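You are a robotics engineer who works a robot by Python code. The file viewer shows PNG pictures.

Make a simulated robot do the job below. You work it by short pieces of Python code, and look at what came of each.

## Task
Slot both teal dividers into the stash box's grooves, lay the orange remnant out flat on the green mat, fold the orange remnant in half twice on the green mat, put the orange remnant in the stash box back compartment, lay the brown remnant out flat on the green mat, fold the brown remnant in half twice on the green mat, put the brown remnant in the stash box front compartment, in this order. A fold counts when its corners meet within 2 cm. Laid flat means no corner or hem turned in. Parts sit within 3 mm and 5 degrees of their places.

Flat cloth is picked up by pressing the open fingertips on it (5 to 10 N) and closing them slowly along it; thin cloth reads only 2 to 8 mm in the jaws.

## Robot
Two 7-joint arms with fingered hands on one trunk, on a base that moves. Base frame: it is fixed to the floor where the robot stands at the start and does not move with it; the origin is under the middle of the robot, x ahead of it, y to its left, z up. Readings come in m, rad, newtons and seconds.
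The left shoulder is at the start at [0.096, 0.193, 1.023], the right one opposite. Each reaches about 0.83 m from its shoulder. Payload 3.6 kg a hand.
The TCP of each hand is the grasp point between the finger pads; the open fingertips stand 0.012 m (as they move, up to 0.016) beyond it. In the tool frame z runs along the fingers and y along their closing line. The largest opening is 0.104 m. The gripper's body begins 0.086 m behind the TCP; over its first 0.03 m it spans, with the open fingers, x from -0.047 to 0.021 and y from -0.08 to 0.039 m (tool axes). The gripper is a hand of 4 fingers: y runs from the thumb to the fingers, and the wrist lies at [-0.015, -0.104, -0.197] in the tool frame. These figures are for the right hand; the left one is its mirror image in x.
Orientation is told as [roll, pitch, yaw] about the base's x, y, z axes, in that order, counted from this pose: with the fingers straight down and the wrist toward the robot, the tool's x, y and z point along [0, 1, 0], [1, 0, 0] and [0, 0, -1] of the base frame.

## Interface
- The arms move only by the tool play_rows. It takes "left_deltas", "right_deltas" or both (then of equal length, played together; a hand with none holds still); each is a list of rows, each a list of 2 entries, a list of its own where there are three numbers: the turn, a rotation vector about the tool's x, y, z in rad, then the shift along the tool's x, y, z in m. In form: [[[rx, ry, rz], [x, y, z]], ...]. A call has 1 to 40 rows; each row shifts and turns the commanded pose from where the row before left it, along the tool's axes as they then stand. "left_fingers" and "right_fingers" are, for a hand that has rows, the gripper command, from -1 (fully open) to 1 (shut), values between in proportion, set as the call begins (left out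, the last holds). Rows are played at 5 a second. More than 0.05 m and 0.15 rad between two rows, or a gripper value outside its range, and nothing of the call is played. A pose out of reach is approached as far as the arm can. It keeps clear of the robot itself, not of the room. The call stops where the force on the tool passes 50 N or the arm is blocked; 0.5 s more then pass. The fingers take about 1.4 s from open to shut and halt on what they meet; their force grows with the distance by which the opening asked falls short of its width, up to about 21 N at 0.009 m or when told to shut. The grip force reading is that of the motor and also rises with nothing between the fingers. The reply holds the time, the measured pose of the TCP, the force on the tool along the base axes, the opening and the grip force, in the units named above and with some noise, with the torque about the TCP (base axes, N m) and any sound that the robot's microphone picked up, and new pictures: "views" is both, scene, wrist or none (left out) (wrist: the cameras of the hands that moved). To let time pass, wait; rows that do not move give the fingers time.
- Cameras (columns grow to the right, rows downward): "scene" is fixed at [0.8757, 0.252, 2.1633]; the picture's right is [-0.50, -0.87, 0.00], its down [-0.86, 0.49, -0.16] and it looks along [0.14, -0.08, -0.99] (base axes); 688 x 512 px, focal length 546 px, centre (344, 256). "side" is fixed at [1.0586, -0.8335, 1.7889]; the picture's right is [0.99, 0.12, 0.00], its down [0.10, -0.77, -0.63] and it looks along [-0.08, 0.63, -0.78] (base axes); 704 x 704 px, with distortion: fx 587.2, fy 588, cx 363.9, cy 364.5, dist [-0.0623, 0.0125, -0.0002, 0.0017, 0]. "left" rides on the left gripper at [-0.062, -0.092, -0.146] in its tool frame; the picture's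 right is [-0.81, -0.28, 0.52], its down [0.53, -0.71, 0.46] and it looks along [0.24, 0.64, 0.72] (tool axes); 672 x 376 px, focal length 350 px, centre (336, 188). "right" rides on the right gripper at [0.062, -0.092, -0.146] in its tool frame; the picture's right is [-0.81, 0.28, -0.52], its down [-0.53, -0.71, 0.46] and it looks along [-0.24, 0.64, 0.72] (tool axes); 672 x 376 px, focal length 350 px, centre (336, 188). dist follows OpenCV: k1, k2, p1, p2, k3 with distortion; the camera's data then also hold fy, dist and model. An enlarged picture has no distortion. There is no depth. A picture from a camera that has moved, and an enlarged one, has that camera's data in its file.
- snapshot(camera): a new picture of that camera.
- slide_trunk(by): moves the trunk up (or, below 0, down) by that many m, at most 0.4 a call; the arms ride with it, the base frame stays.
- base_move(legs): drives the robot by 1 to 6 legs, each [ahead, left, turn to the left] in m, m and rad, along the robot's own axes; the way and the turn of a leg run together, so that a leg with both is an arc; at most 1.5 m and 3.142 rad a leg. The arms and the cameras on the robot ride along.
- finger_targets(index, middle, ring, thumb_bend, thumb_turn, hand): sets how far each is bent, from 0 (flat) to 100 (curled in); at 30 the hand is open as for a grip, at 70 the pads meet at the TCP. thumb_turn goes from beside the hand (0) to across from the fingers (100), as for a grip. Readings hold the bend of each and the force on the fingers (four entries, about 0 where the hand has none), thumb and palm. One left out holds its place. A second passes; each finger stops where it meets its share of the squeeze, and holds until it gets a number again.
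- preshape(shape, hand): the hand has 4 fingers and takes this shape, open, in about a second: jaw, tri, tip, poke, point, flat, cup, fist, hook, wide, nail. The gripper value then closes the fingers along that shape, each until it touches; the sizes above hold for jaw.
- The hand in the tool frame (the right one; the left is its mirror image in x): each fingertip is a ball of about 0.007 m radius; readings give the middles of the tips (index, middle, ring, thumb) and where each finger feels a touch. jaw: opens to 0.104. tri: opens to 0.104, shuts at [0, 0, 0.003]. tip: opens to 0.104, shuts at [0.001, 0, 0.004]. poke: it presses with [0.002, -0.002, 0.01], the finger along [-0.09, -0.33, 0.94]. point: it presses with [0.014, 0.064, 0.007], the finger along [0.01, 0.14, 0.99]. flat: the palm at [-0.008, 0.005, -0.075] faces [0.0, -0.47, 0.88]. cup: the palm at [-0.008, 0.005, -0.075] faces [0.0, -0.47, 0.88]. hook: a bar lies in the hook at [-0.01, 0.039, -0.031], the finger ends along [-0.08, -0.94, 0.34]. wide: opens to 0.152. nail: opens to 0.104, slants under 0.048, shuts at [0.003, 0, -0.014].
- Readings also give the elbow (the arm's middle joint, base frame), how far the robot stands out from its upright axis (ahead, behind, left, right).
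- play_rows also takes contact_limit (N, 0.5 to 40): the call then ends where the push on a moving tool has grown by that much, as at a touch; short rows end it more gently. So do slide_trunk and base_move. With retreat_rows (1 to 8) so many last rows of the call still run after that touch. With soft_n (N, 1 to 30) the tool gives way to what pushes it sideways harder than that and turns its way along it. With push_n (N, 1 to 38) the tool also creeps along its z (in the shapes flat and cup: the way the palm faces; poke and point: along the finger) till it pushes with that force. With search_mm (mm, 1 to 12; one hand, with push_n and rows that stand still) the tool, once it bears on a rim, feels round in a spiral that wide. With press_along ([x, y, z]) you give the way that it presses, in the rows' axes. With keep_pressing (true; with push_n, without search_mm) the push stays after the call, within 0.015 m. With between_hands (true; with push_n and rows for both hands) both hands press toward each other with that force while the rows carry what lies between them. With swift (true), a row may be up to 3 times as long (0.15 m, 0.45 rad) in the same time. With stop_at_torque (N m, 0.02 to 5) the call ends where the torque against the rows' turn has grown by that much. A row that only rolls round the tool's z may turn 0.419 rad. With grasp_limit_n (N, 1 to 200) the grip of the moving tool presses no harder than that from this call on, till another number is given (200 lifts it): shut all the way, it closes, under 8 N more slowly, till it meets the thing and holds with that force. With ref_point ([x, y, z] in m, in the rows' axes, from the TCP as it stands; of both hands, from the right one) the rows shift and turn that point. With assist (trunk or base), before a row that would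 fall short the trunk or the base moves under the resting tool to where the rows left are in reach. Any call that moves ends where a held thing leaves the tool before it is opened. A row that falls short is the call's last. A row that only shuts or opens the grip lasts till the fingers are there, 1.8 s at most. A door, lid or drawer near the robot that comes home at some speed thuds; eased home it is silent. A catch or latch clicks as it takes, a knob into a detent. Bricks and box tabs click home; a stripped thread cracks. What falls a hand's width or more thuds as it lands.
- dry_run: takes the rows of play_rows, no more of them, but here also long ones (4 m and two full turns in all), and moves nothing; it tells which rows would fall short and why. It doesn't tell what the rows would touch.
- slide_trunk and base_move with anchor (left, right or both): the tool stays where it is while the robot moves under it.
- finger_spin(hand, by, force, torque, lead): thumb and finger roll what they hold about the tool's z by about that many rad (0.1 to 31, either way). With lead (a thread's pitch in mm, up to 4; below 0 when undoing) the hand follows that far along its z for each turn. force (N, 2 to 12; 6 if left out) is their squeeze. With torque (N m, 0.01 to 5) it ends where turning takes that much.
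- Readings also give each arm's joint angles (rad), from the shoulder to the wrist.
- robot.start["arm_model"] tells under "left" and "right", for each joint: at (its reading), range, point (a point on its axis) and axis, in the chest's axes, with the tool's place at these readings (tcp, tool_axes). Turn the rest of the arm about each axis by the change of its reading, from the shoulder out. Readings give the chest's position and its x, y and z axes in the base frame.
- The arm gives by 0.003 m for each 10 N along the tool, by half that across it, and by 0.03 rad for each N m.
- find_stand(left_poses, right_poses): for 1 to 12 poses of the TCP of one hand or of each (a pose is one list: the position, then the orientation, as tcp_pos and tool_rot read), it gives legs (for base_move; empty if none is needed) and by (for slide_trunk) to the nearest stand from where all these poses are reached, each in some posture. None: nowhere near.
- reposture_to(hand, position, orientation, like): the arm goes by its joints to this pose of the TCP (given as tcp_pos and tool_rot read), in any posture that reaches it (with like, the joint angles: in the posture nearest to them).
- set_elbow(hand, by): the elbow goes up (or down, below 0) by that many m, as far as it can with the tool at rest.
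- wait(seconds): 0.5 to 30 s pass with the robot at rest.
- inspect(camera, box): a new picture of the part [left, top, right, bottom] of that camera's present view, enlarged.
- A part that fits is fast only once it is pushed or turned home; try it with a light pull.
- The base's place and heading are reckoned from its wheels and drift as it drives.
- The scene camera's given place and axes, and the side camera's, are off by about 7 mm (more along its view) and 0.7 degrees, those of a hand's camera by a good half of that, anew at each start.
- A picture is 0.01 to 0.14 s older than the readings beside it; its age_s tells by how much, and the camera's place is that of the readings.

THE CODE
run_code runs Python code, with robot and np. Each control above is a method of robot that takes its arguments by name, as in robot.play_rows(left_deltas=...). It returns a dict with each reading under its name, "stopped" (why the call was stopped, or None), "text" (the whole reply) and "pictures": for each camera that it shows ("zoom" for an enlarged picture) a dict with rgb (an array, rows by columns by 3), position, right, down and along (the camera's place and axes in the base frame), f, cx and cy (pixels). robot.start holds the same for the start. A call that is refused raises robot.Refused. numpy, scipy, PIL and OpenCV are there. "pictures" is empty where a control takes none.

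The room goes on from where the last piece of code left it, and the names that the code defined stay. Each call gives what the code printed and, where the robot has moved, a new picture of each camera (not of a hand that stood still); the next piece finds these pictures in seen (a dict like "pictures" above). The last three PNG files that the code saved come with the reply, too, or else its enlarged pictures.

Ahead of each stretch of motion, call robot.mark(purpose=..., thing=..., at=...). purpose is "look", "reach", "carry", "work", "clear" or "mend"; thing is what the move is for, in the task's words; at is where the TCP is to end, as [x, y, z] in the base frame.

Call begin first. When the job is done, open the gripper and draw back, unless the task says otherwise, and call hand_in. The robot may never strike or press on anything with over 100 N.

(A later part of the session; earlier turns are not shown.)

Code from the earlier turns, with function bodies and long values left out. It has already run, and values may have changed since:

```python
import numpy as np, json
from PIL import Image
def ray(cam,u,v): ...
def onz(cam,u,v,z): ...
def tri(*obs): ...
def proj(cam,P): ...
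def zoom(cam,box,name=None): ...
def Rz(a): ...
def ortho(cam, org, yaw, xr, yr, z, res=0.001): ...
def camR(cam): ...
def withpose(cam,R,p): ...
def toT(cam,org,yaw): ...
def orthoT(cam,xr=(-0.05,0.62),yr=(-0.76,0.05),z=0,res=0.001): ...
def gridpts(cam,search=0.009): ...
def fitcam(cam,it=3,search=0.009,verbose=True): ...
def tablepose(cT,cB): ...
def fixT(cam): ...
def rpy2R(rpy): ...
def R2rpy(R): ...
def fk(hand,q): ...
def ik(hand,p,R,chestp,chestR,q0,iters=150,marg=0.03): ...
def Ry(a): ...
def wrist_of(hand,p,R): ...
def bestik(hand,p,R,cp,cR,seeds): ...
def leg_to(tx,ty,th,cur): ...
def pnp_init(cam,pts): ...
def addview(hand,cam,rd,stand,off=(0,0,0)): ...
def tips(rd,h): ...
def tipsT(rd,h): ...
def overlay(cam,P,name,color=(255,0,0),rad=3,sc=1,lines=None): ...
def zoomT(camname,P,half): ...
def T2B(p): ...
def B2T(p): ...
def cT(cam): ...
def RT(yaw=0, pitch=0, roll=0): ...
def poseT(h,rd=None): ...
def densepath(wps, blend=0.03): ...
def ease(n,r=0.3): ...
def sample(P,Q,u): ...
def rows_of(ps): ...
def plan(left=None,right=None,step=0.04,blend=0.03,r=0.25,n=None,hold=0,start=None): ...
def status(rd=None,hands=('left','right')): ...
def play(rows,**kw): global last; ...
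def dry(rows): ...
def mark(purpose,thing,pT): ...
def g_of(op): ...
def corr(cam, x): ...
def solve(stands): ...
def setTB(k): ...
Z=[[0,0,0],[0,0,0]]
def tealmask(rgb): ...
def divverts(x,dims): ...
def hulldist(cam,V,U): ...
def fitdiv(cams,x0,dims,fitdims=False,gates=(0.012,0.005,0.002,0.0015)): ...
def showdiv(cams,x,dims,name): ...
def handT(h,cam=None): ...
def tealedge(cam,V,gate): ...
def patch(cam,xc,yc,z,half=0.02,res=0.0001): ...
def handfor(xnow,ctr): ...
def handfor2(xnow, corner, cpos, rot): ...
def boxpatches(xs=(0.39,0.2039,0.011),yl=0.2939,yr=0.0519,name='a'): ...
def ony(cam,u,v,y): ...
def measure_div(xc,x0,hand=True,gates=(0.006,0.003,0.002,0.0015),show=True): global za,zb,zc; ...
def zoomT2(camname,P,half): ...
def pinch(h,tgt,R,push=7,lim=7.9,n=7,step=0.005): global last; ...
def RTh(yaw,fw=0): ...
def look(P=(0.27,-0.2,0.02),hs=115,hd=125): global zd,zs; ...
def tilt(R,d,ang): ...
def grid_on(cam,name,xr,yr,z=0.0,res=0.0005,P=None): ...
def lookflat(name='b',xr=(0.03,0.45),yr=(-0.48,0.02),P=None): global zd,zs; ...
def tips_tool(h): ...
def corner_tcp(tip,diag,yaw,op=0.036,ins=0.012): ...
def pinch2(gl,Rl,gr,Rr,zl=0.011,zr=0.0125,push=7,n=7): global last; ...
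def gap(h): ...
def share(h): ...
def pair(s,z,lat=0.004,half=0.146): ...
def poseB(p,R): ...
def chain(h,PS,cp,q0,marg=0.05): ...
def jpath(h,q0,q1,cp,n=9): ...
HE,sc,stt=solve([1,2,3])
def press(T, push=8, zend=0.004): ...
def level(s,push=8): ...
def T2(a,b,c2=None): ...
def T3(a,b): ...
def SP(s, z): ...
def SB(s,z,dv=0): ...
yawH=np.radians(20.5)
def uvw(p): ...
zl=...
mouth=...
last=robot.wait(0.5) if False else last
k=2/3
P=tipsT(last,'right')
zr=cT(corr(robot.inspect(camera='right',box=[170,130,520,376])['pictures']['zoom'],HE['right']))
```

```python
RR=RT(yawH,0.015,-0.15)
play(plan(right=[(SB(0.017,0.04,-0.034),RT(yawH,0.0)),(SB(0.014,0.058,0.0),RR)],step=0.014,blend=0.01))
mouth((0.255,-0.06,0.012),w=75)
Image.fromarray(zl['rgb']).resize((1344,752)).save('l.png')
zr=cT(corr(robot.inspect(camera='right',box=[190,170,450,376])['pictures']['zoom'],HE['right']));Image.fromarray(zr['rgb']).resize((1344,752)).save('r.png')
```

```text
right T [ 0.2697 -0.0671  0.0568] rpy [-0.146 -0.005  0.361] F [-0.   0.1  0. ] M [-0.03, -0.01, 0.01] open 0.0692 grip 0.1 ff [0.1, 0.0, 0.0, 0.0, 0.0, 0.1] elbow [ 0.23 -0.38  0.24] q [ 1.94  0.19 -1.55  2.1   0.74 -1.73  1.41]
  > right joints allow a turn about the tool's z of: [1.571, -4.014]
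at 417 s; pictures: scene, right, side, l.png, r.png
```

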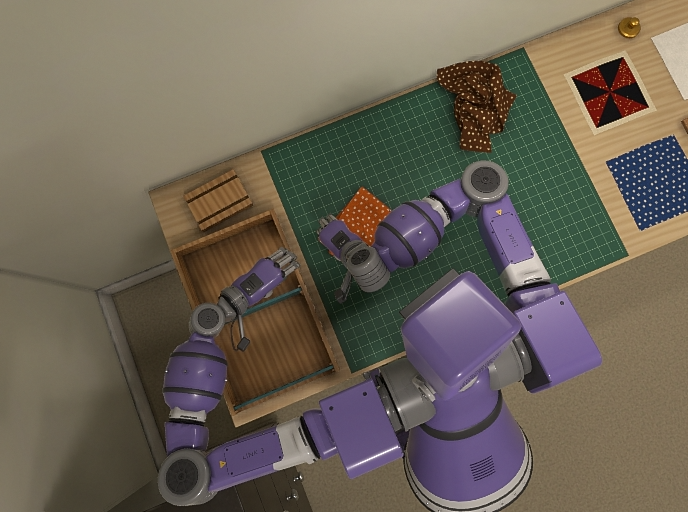

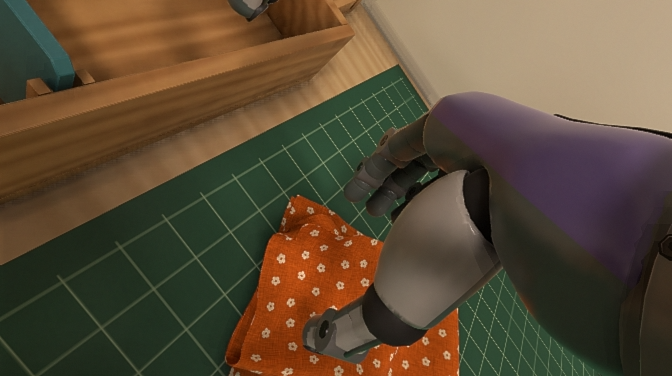

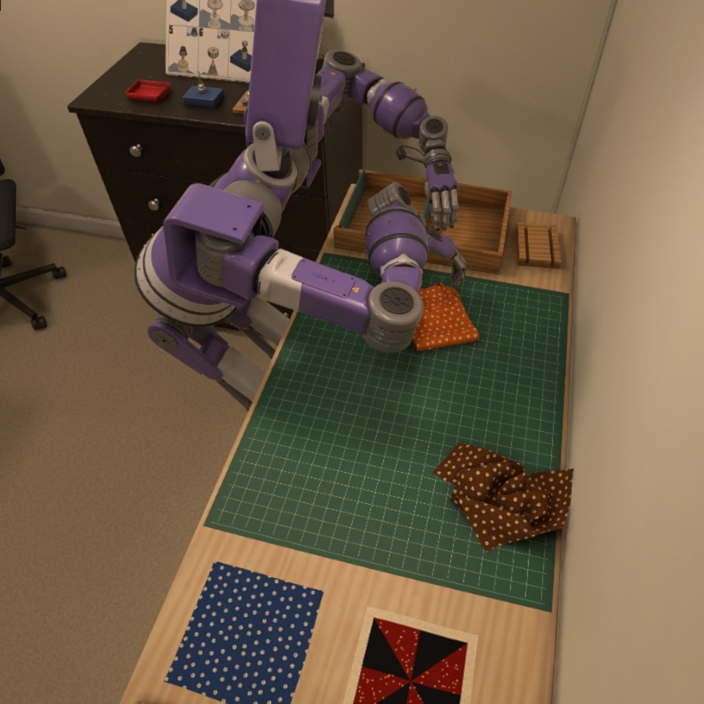

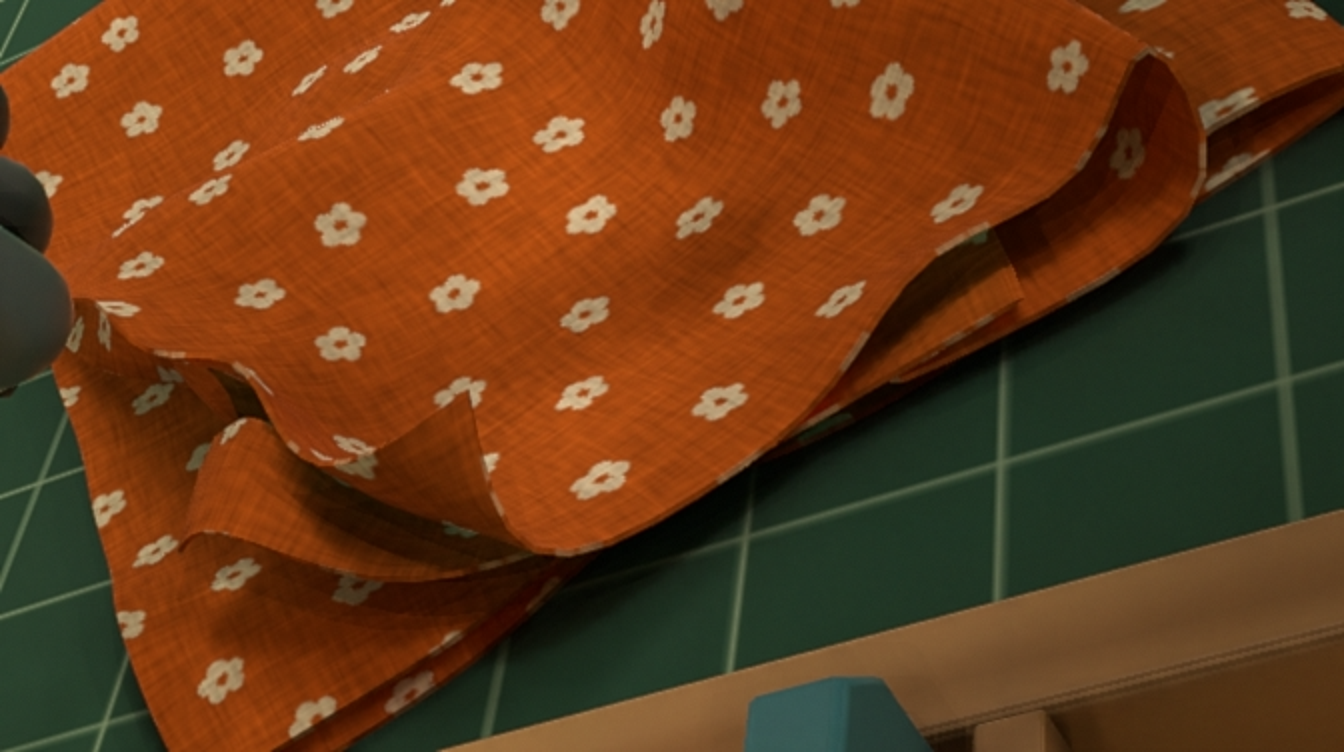

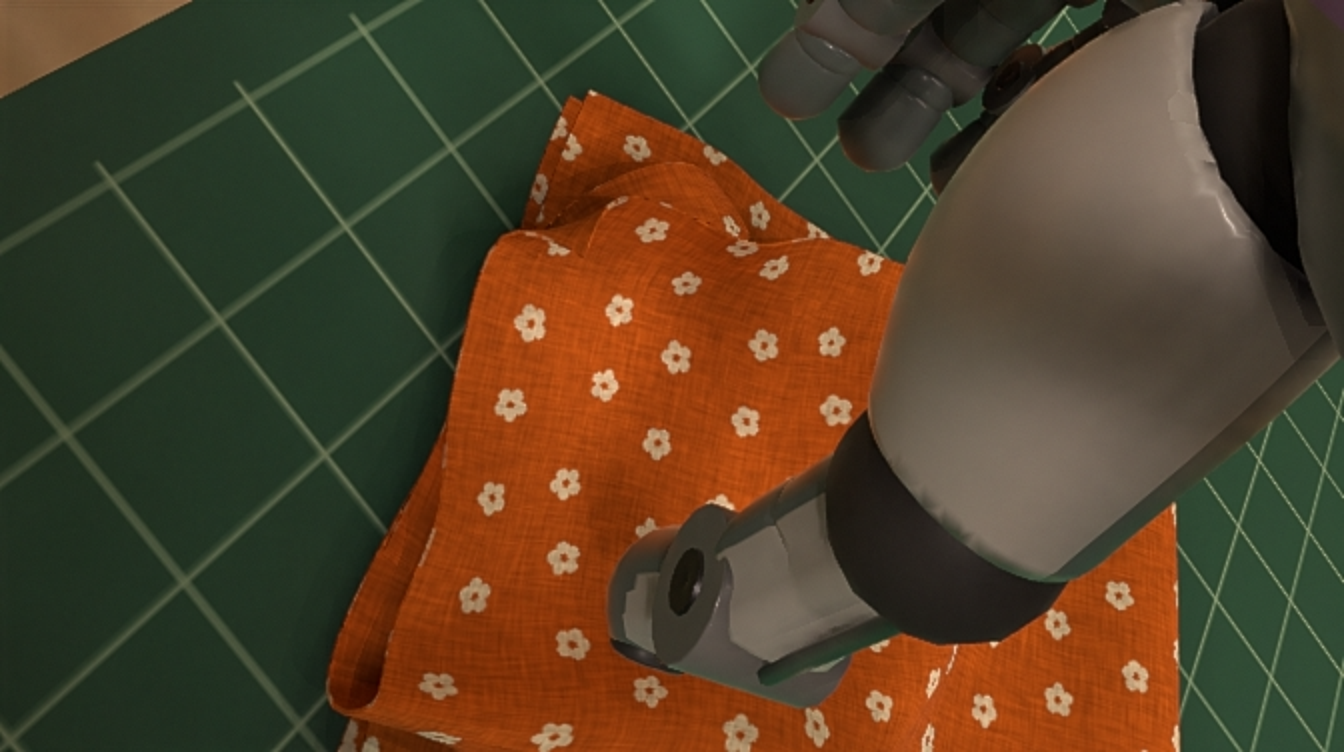

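```python
k=0.5
for nm,obs in dict(top=[(zl,1145*k,55*k),(zr,378*k,706*k)],
  ext=[(zl,1200*k,185*k),(zr,329*k,695*k)],
  f1=[(zl,1067*k,68*k),(zr,438*k,686*k)],
  f2=[(zl,957*k,203*k),(zr,474*k,596*k)],
  f3=[(zl,840*k,300*k),(zr,491*k,497*k)],
  f4=[(zl,720*k,402*k),(zr,511*k,404*k)],
  f5=[(zl,601*k,479*k),(zr,530*k,323*k)],
  Btip=[(zl,468*k,391*k),(zr,587*k,257*k)],
  C=[(zl,182*k,548*k),(zr,690*k,163*k)],
  ).items():
    p,e=tri(*obs);print(nm,p,uvw(p),e)
def curve_match(c1,pts1,c2,poly2):
    out=[]
    for u,v in pts1:
        best=None
        for (a,b) in zip(poly2[:-1],poly2[1:]):
            for t in np.linspace(0,1,12):
                q=np.array(a)*(1-t)+np.array(b)*t
                p,e=tri((c1,u,v),(c2,*q))
                if best is None or max(e)<best[1]: best=(p,max(e))
        out.append(best)
    return out
for p,e in curve_match(zl,np.array([(1165,240),(1075,297),(1020,325),(890,382)])*k,zr,np.array([(329,690),(340,635),(375,565),(410,495),(443,430)])*k): print('L2 hem',uvw(p),e)
for p,e in curve_match(zl,np.array([(1110,120),(1060,188),(990,226),(930,260),(850,360)])*k,zr,np.array([(378,700),(388,650),(410,585),(435,530),(445,440),(455,370)])*k): print('L1 hem',uvw(p),e)
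```

```text
top [ 0.2056 -0.0762  0.019 ] [-0.061  -0.0007  0.019 ] [0.0003, 0.0003]
ext [ 0.2068 -0.0746  0.0048] [-0.0593 -0.0018  0.0048] [0.0001, 0.0001]
f1 [ 0.2136 -0.0811  0.0175] [-0.0553  0.0067  0.0175] [0.0003, 0.0003]
f2 [ 0.229  -0.0797  0.0082] [-0.0403  0.0108  0.0082] [0.0003, 0.0003]
f3 [ 0.2412 -0.0717  0.0071] [-0.0261  0.0075  0.0071] [0.0002, 0.0002]
f4 [ 0.2544 -0.0641  0.0054] [-0.011   0.005   0.0054] [0.0003, 0.0003]
f5 [ 0.266  -0.0564  0.0062] [0.0024 0.0019 0.0062] [0.0002, 0.0002]
Btip [ 0.2698 -0.0516  0.024 ] [ 0.0078 -0.0012  0.024 ] [0.0005, 0.0005]
C [ 0.3093 -0.0538  0.0151] [0.0439 0.0146 0.0151] [0.0003, 0.0003]
L2 hem [-0.0543 -0.0018  0.0014] 0.0001
L2 hem [-0.0447 -0.0025  0.0012] 0.0001
L2 hem [-0.039  -0.0026  0.0014] 0.0
L2 hem [-0.0263 -0.0027  0.0029] 0.0001
L1 hem [-0.0559  0.0003  0.0141] 0.0
L1 hem [-0.049   0.0009  0.0099] 0.0001
L1 hem [-0.0416 -0.0001  0.0108] 0.0001
L1 hem [-0.0355  0.      0.0106] 0.0
L1 hem [-0.0242 -0.0022  0.0068] 0.0
at 417 s; pictures: none, as the robot has not moved
```

```python
print([uvw(onz(zr,u*0.5,v*0.5,0.015)) for u,v in((620,200),(665,205),(720,232),(760,240))],[uvw(onz(zr,u*0.5,v*0.5,0.012)) for u,v in((590,190),(640,170),(690,163),(720,190))])
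RR=RT(yawH,0.015,-0.22)
mark('work','orange remnant',SB(0.016,0.014,-0.025))
play(plan(right=[(SB(0.016,0.03,-0.006),RR)],step=0.012),right_fingers=g_of(0.066))
play(plan(right=[(SB(0.016,0.006,-0.006),RR)],step=0.004,r=0),contact_limit=2.5)
play({'right_deltas':[Z]*2},push_n=5)
P=tipsT(last,'right');print([uvw(q) for q in P]);print(share('right'))
mouth((0.25,-0.06,0.012),w=100)
```

```text
[array([0.0274, 0.0044, 0.015 ]), array([0.0324, 0.0129, 0.015 ]), array([0.0351, 0.0255, 0.015 ]), array([0.0393, 0.0343, 0.015 ])] [array([ 0.0274, -0.0004,  0.012 ]), array([0.0375, 0.007 , 0.012 ]), array([0.046, 0.016, 0.012]), array([0.0453, 0.0241, 0.012 ])]
right T [ 0.2624 -0.0738  0.0291] rpy [-0.223 -0.021  0.356] F [-0.6  0.5  0.2] M [0.0, 0.0, 0.04] open 0.0658 grip 0.1 ff [0.0, 0.1, 0.1, 0.0, 0.0, 0.1] elbow [ 0.23 -0.36  0.23] q [ 1.92  0.16 -1.65  2.09  0.66 -1.77  1.44]
  > right joints allow a turn about the tool's z of: [1.396, -3.316]
STOPPED: stopped in row 6 (right hand): the force on the tool changed by as much as was asked; the commanded pose now lies on the row's line, as far along as the tool got
right T [ 0.2621 -0.0722  0.0165] rpy [-0.22  -0.015  0.355] F [ 0.2 -0.2  1. ] M [0.04, -0.03, 0.01] open 0.0657 grip 0.1 ff [0.0, 0.0, 0.0, 0.0, 0.0, 0.0] elbow [ 0.23 -0.36  0.22] q [ 1.89  0.16 -1.66  2.07  0.63 -1.74  1.44]
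  > right joints allow a turn about the tool's z of: [1.396, -3.316]
  > stopped in row 6 (right hand): the force on the tool changed by as much as was asked; the commanded pose now lies on the row's line, as far along as the tool got
right T [ 0.263  -0.074   0.0138] rpy [-0.218 -0.017  0.355] F [-0.   0.3  4.5] M [0.0, 0.05, 0.01] open 0.0696 grip 4.0 ff [0.0, 0.0, 0.0, 0.1, 0.0, 0.0] elbow [ 0.23 -0.36  0.22] q [ 1.89  0.16 -1.67  2.08  0.63 -1.74  1.44]
  > right joints allow a turn about the tool's z of: [1.396, -3.316]
[array([0.0333, 0.012 , 0.01  ]), array([0.0332, 0.0289, 0.0129]), array([0.0337, 0.0441, 0.0207]), array([-0.0477,  0.0182,  0.0099])]
(-0.0108, 4.5)
at 420 s; pictures: scene, right, side, l.png
```

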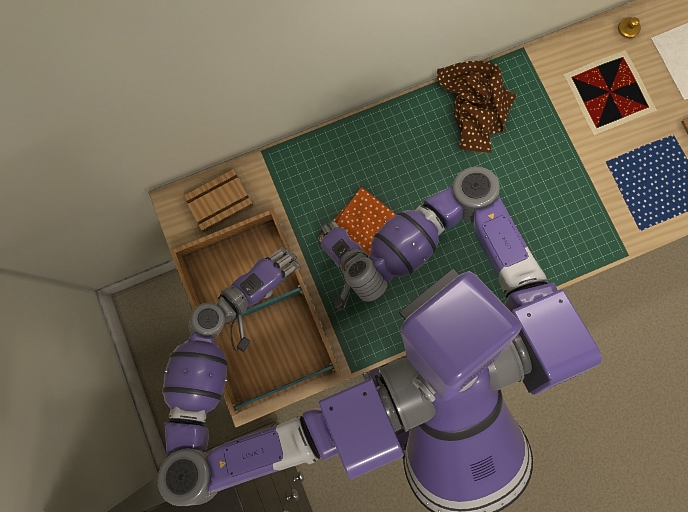

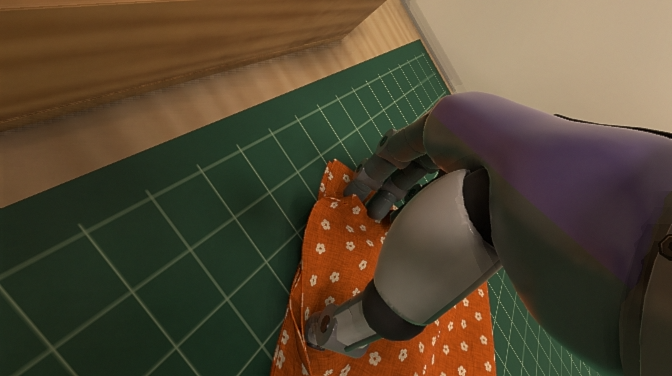

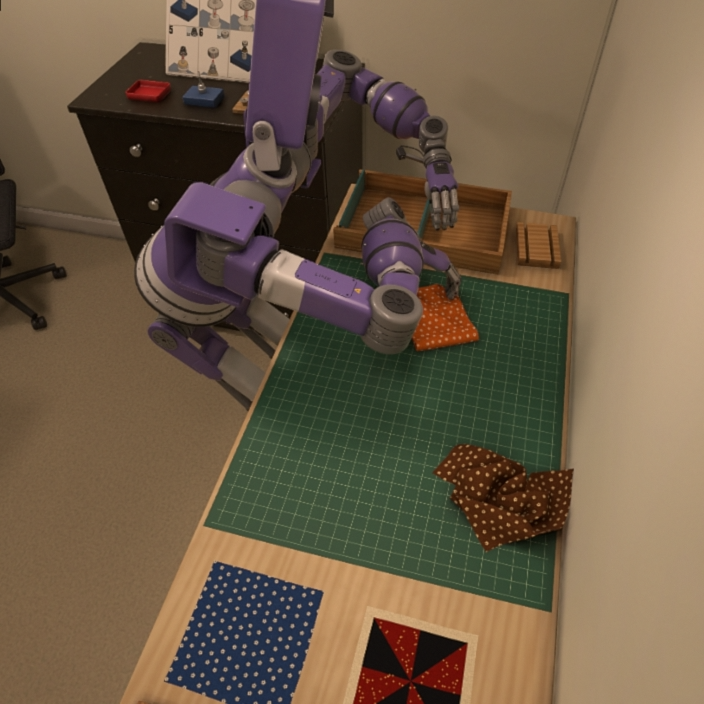

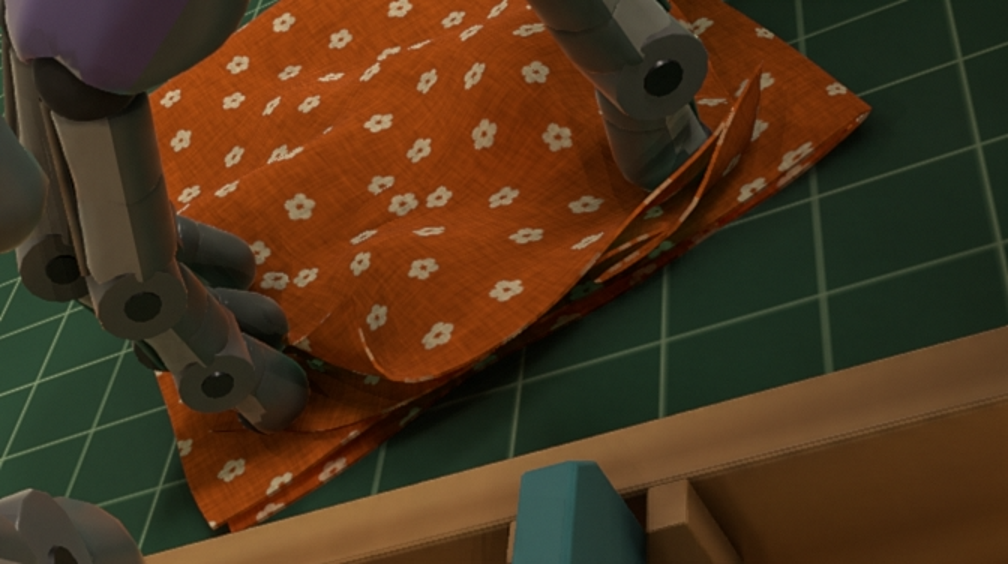

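```python
play({'right_deltas':[[[0.005,0,0],[0,-0.009/3,0]]]+[[[0,0,0],[0,-0.009/3,0]]]*2},push_n=6,right_fingers=g_of(0.085))
print(share('right'))
play({'right_deltas':[[[0,0,0],[0,-0.0095/3,0]]]*3+[Z]},push_n=6,right_fingers=-1)
P=tipsT(last,'right');print([uvw(q) for q in P]);print(share('right'))
mouth((0.245,-0.06,0.012),w=110)
zr=cT(corr(robot.inspect(camera='right',box=[170,110,560,376])['pictures']['zoom'],HE['right']));Image.fromarray(zr['rgb']).resize((1008,564)).save('r.png')
```

```text
right T [ 0.2549 -0.0765  0.0143] rpy [-0.22  -0.017  0.355] F [0.4 0.1 1.3] M [0.04, -0.06, -0.02] open 0.0878 grip 6.7 ff [0.0, 0.0, 0.1, 0.0, 0.0, 0.0] elbow [ 0.23 -0.36  0.21] q [ 1.88  0.16 -1.67  2.1   0.62 -1.77  1.46]
  > right joints allow a turn about the tool's z of: [1.396, -3.316]
(0.052, 1.3)
right T [ 0.2451 -0.0792  0.0125] rpy [-0.22  -0.015  0.355] F [ 0.3 -0.1  0.6] M [-0.01, -0.02, 0.01] open 0.0971 grip 0.1 ff [0.1, 0.0, 0.0, 0.0, 0.1, 0.1] elbow [ 0.23 -0.37  0.21] q [ 1.87  0.16 -1.68  2.13  0.62 -1.79  1.48]
  > right joints allow a turn about the tool's z of: [1.571, -3.316]
[array([0.0328, 0.0106, 0.0091]), array([0.036 , 0.0268, 0.0128]), array([0.0343, 0.0434, 0.0193]), array([-0.0855,  0.0155,  0.0099])]
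(0.0286, 0.6)
at 425 s; pictures: scene, right, side, l.png, r.png
```

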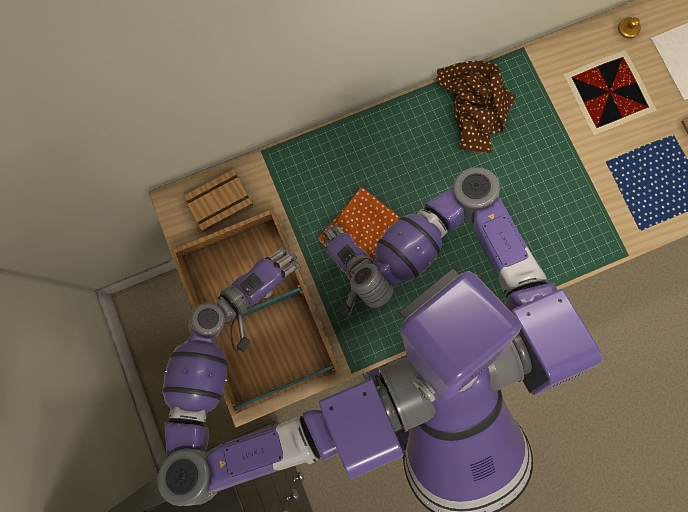

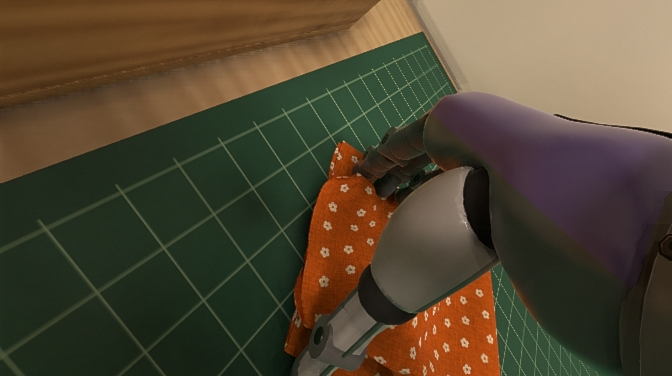

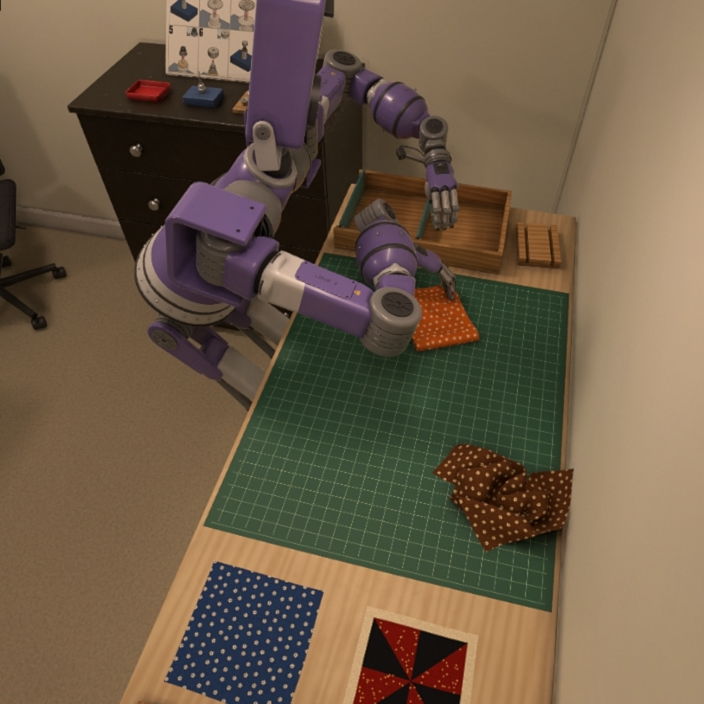

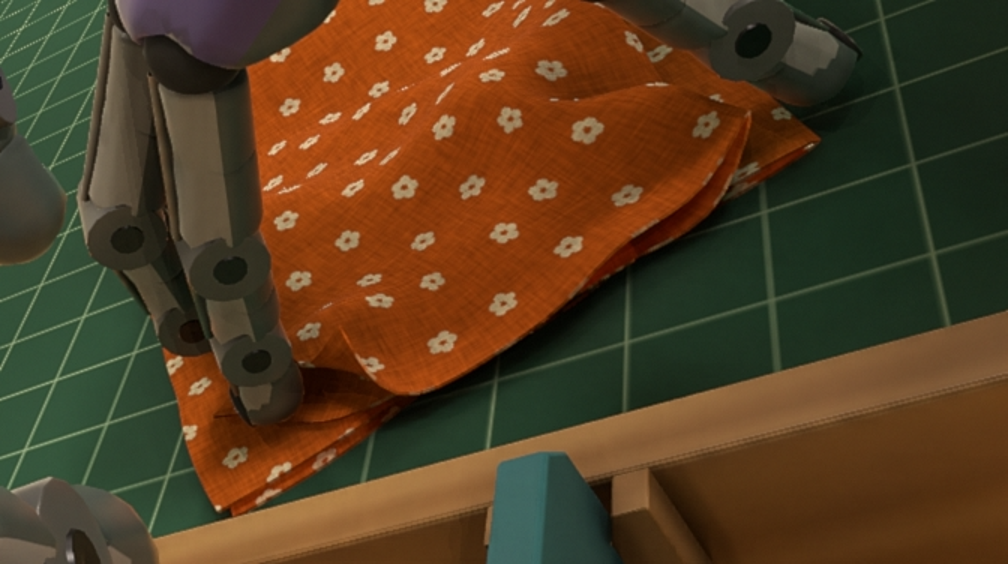

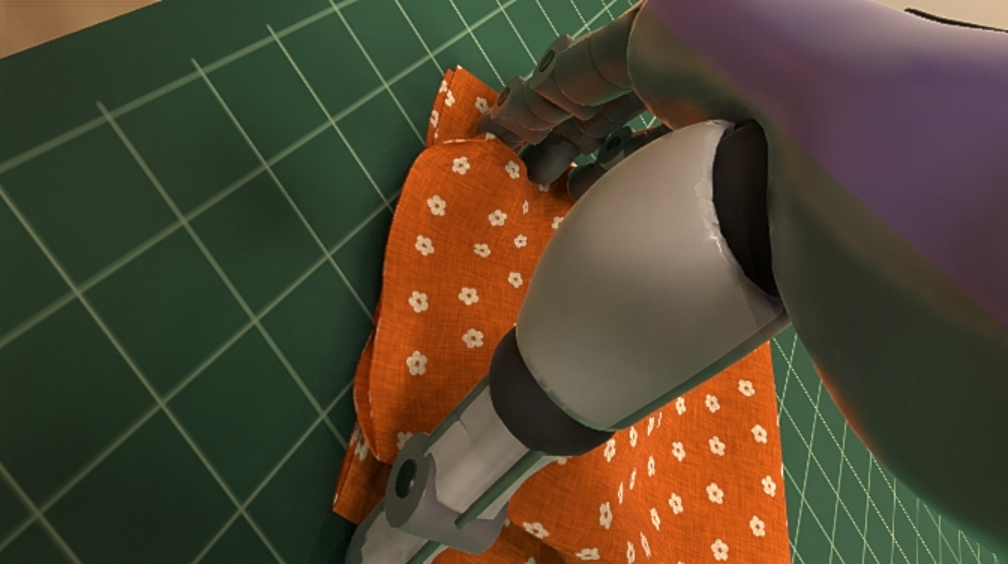

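```python
k=2/3
p,e=tri((zl,750*k,112*k),(zr,392*k,463*k));print('E tip',uvw(p),e)
RR=RT(yawH,0.0,0.0)
RLp=RT(-0.85,0.55)
opL=0.045
thumbL=np.array([0,-(opL/2+0.008),0.0035])
pin=np.array(SB(0.012,0.010,0.035))
tL=pin-RLp@thumbL;print(tL)
rows=plan(right=[(SB(0.016,0.045,-0.028),RT(yawH,0,-0.12)),(SB(0.012,0.046,-0.061),RR)],
          left=[((0.285,0.0,0.10),RT(-1.05,0.55)),(tL+np.array([0,0,0.03]),RLp)],step=0.02,blend=0.02)
d=robot.dry_run(**rows);print(d['text'].split('\n')[0:1],len(rows['left_deltas']))
def tool_pts(h,p,R):
    sx=1 if h=='right' else -1
    pts=[(0,0,0),(0.02,0.05,-0.04),(-0.045,0.05,-0.04),(0.02,0.04,-0.1),(-0.045,0.04,-0.1),(0.02,-0.075,-0.1),(-0.045,-0.075,-0.1),(0,-0.06,-0.05),(0.062,-0.092,-0.146),(0.03,-0.1,-0.17),(-0.015,-0.104,-0.197)]
    return np.array([p+R@np.array([sx*a,b,c]) for a,b,c in pts])
A=tool_pts('right',np.array(SB(0.012,0.016,-0.061)),RR);B=tool_pts('left',tL,RLp)
D=np.linalg.norm(A[:,None]-B[None],axis=2);print(D.min(),np.unravel_index(D.argmin(),D.shape));print(B.round(3))
```

```text
E tip [-0.0701  0.0066  0.0148] [0.0018, 0.0018]
[ 0.3159 -0.0726  0.0289]
['every row is in reach'] 10
0.04319462408806637 (np.int64(1), np.int64(7))
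[[ 0.316 -0.073  0.029]
 [ 0.315 -0.102  0.089]
 [ 0.364 -0.059  0.089]
 [ 0.289 -0.072  0.135]
 [ 0.338 -0.029  0.135]
 [ 0.224  0.001  0.075]
 [ 0.273  0.044  0.075]
 [ 0.265 -0.015  0.04 ]
 [ 0.167  0.003  0.105]
 [ 0.178  0.038  0.122]
 [ 0.201  0.081  0.143]]
at 427 s; pictures: scene, side
```

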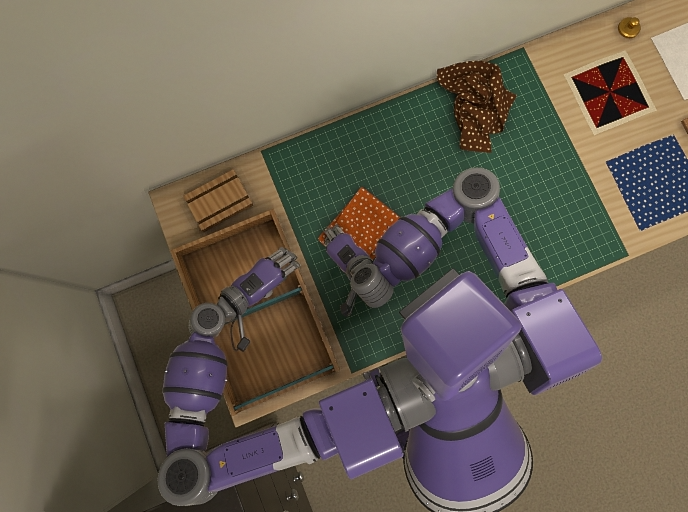

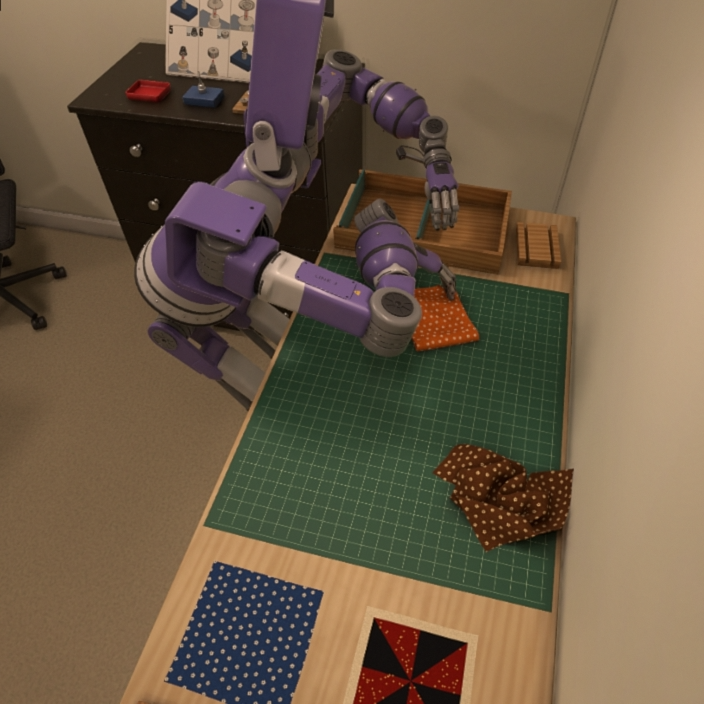

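```python
mark('mend','orange remnant',SB(0.018,0.015,-0.066))
play(plan(right=[(SB(0.016,0.042,-0.028),RT(yawH,0,-0.12)),(SB(0.018,0.042,-0.066),RR)],step=0.016,blend=0.012),right_fingers=g_of(0.022))
P=tipsT(last,'right');print([uvw(q) for q in P])
mouth((0.225,-0.075,0.01),w=60)
zr=cT(corr(robot.inspect(camera='right',box=[200,150,480,376])['pictures']['zoom'],HE['right']));Image.fromarray(zr['rgb']).resize((1008,564)).save('r.png')
```

```text
right T [ 0.2079 -0.096   0.0432] rpy [0.001 0.005 0.357] F [-0.9 -0.4  0.3] M [0.0, -0.01, 0.0] open 0.0263 grip 5.3 ff [0.0, 0.1, 0.1, 0.0, 0.0, 0.0] elbow [ 0.22 -0.42  0.21] q [ 1.83  0.33 -1.55  2.37  0.68 -1.74  1.56]
  > right joints allow a turn about the tool's z of: [1.396, -4.363]
[array([-0.051 ,  0.0125,  0.0388]), array([-0.0482,  0.0299,  0.0403]), array([-0.0466,  0.0461,  0.0439]), array([-0.0849,  0.0188,  0.041 ])]
at 430 s; pictures: scene, right, side, l.png, r.png
```

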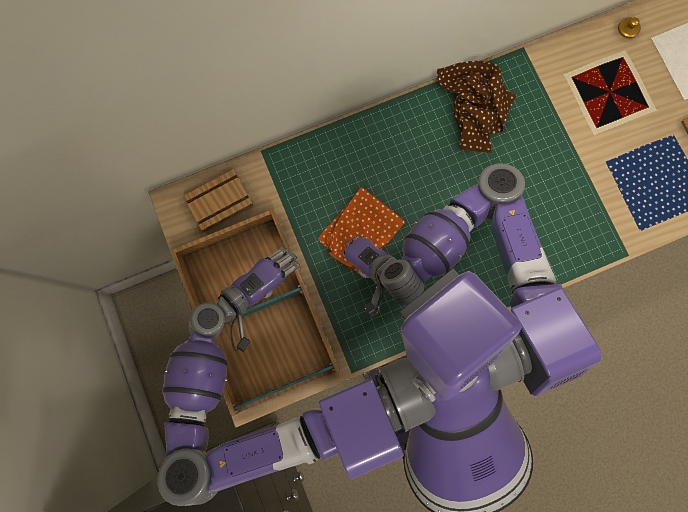

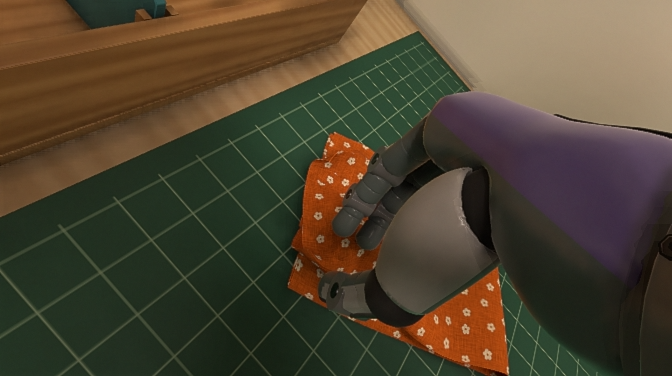

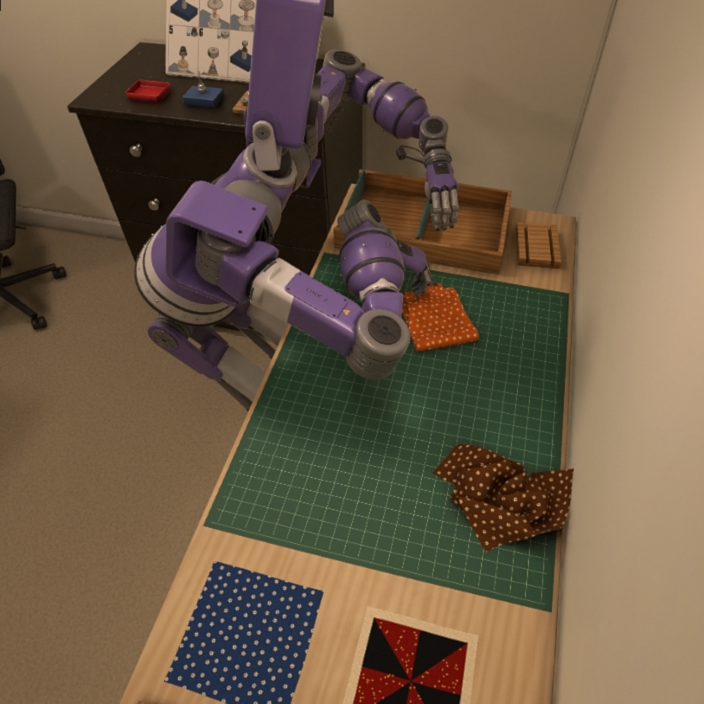

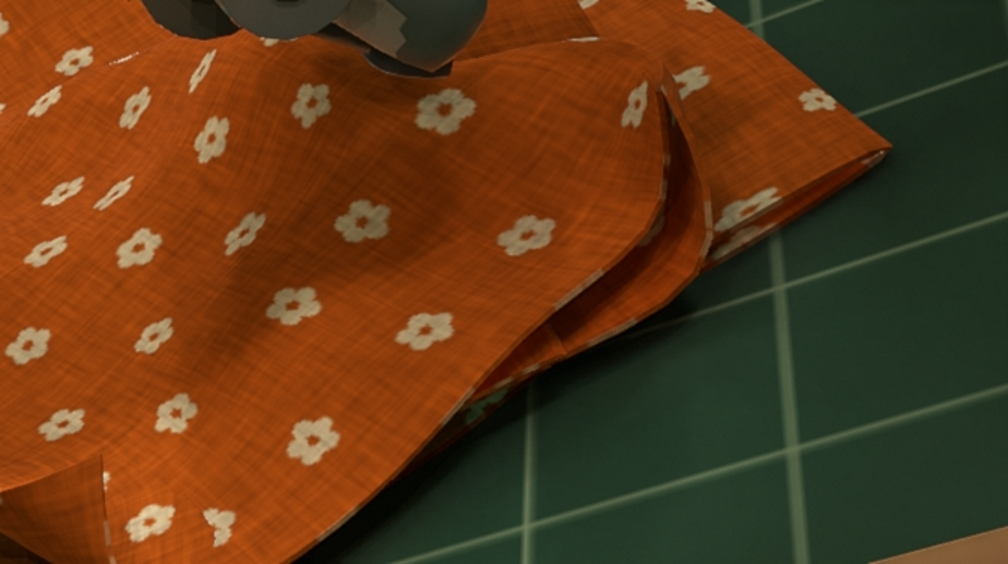

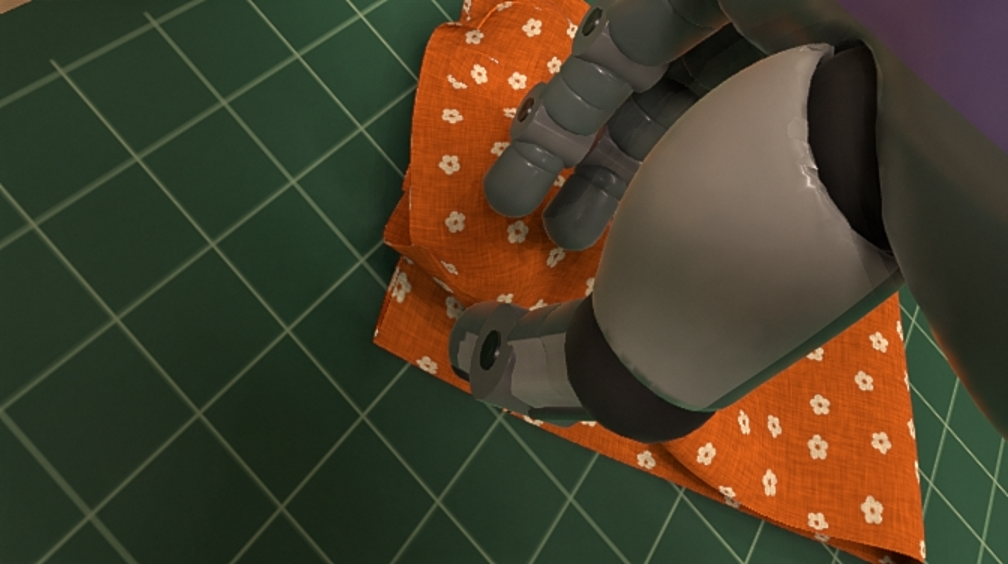

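```python
play(plan(right=[(SB(0.013,0.03,-0.060),RR),(SB(0.013,0.0155,-0.060),RR)],step=0.007,blend=0.005),contact_limit=2)
play({'right_deltas':[[[0,0,0],[0,0.005/4,0]]]*4+[Z]*3},right_fingers=1,grasp_limit_n=7.9)
print(gap('right'));P=tipsT(last,'right');print([uvw(q) for q in P])
mouth((0.235,-0.07,0.01),w=90)
```

```text
right T [ 0.2113 -0.0887  0.016 ] rpy [0.003 0.001 0.357] F [ 0.3 -0.8  1.4] M [0.03, -0.02, -0.03] open 0.0208 grip 0.1 ff [0.1, 0.1, 0.1, 0.0, 0.0, 0.0] elbow [ 0.21 -0.41  0.19] q [ 1.78  0.32 -1.61  2.32  0.58 -1.7   1.55]
  > right joints allow a turn about the tool's z of: [1.396, -4.363]
right T [ 0.2147 -0.0865  0.0151] rpy [ 0.003 -0.001  0.357] F [-0.6 -0.3  2.5] M [-0.04, 0.02, 0.03] open 0.0 grip 7.8 ff [0.0, 0.0, 0.0, 0.1, 0.0, 0.1] elbow [ 0.21 -0.41  0.19] q [ 1.78  0.32 -1.6   2.3   0.58 -1.69  1.54]
  > right joints allow a turn about the tool's z of: [1.396, -4.363]
0.0115
[array([-0.0525,  0.0053,  0.0104]), array([-0.0519,  0.0226,  0.0102]), array([-0.0562,  0.0395,  0.0146]), array([-0.0637,  0.0121,  0.0092])]
at 433 s; pictures: scene, right, side, l.png
```

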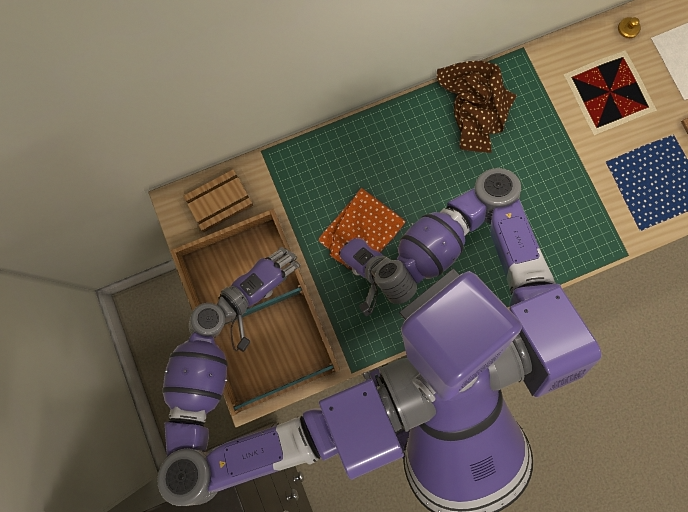

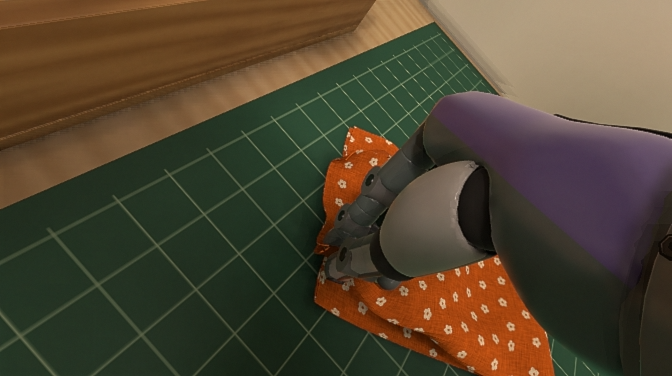

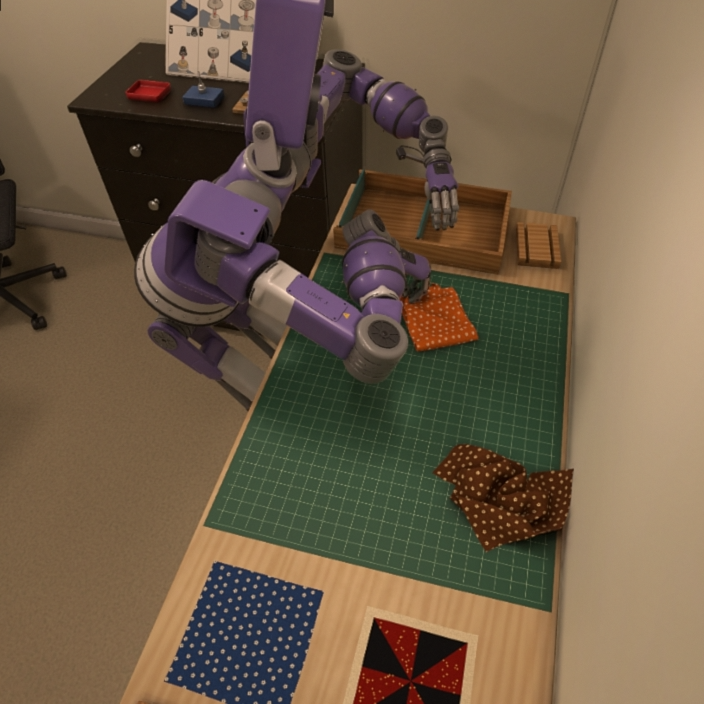

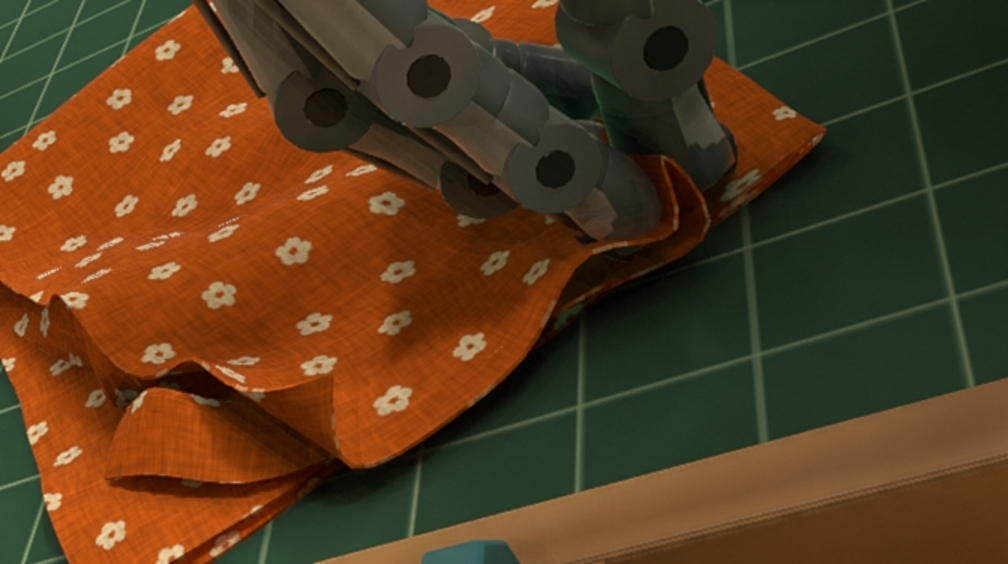

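```python
k=2/3
print([uvw(onz(zl,u*k,v*k,0.011)) for u,v in((107,478),(150,392),(200,440),(300,475))])
pin=onz(zl,195*k,445*k,0.011);pin[2]=0.010;print(uvw(pin))
tL=pin-RLp@thumbL
rows=plan(left=[((0.29,0.0,0.10),RT(-1.05,0.55)),(tL+np.array([0,0.004,0.04]),RLp),(tL+np.array([0,0,0.018]),RLp)],right=[(SB(0.013,0.024,-0.062),RT(yawH,-0.03))],step=0.02,blend=0.02)
d=robot.dry_run(**rows);print(d['text'].split('\n')[0:1])
play(rows,left_fingers=g_of(opL),contact_limit=4) if False else play(rows,left_fingers=g_of(opL))
print(gap('right'),[uvw(q) for q in tipsT(last,'left')])
zr=cT(corr(robot.inspect(camera='right',box=[200,60,560,320])['pictures']['zoom'],HE['right']));Image.fromarray(zr['rgb']).resize((1008,564)).save('r.png')
mouth((0.27,-0.055,0.01),w=130)
```

```text
[array([0.0397, 0.0108, 0.011 ]), array([0.0289, 0.0285, 0.011 ]), array([0.0224, 0.0068, 0.011 ]), array([ 0.0086, -0.0157,  0.011 ])]
[0.0234 0.0062 0.01  ]
['every row is in reach']
left T [ 0.3022 -0.0711  0.0472] rpy [-0.002 -0.549 -0.852] F [-0.4  0.  -0.5] M [0.0, 0.01, 0.04] open 0.0443 grip 0.0 ff [0.0, 0.0, 0.1, 0.0, 0.0, 0.0] elbow [0.09 0.3  0.32] q [ 2.41  1.05 -2.45  2.29  2.44  0.42 -1.02]
right T [ 0.2112 -0.0895  0.0243] rpy [-0.005  0.031  0.359] F [-0.5  0.6 -0.2] M [0.05, 0.0, 0.0] open 0.0 grip 7.6 ff [0.0, 0.0, 0.0, 0.0, 0.0, 0.1] elbow [ 0.21 -0.41  0.2 ] q [ 1.81  0.31 -1.59  2.31  0.65 -1.7   1.55]
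  > left joints allow a turn about the tool's z of: [0.349, -0.524]
  > right joints allow a turn about the tool's z of: [1.047, -4.363]
0.0107 [array([0.0352, 0.0564, 0.0592]), array([0.0507, 0.0497, 0.0591]), array([0.0655, 0.043 , 0.0624]), array([0.0227, 0.0052, 0.0283])]
at 436 s; pictures: scene, right, left, side, r.png, l.png
```

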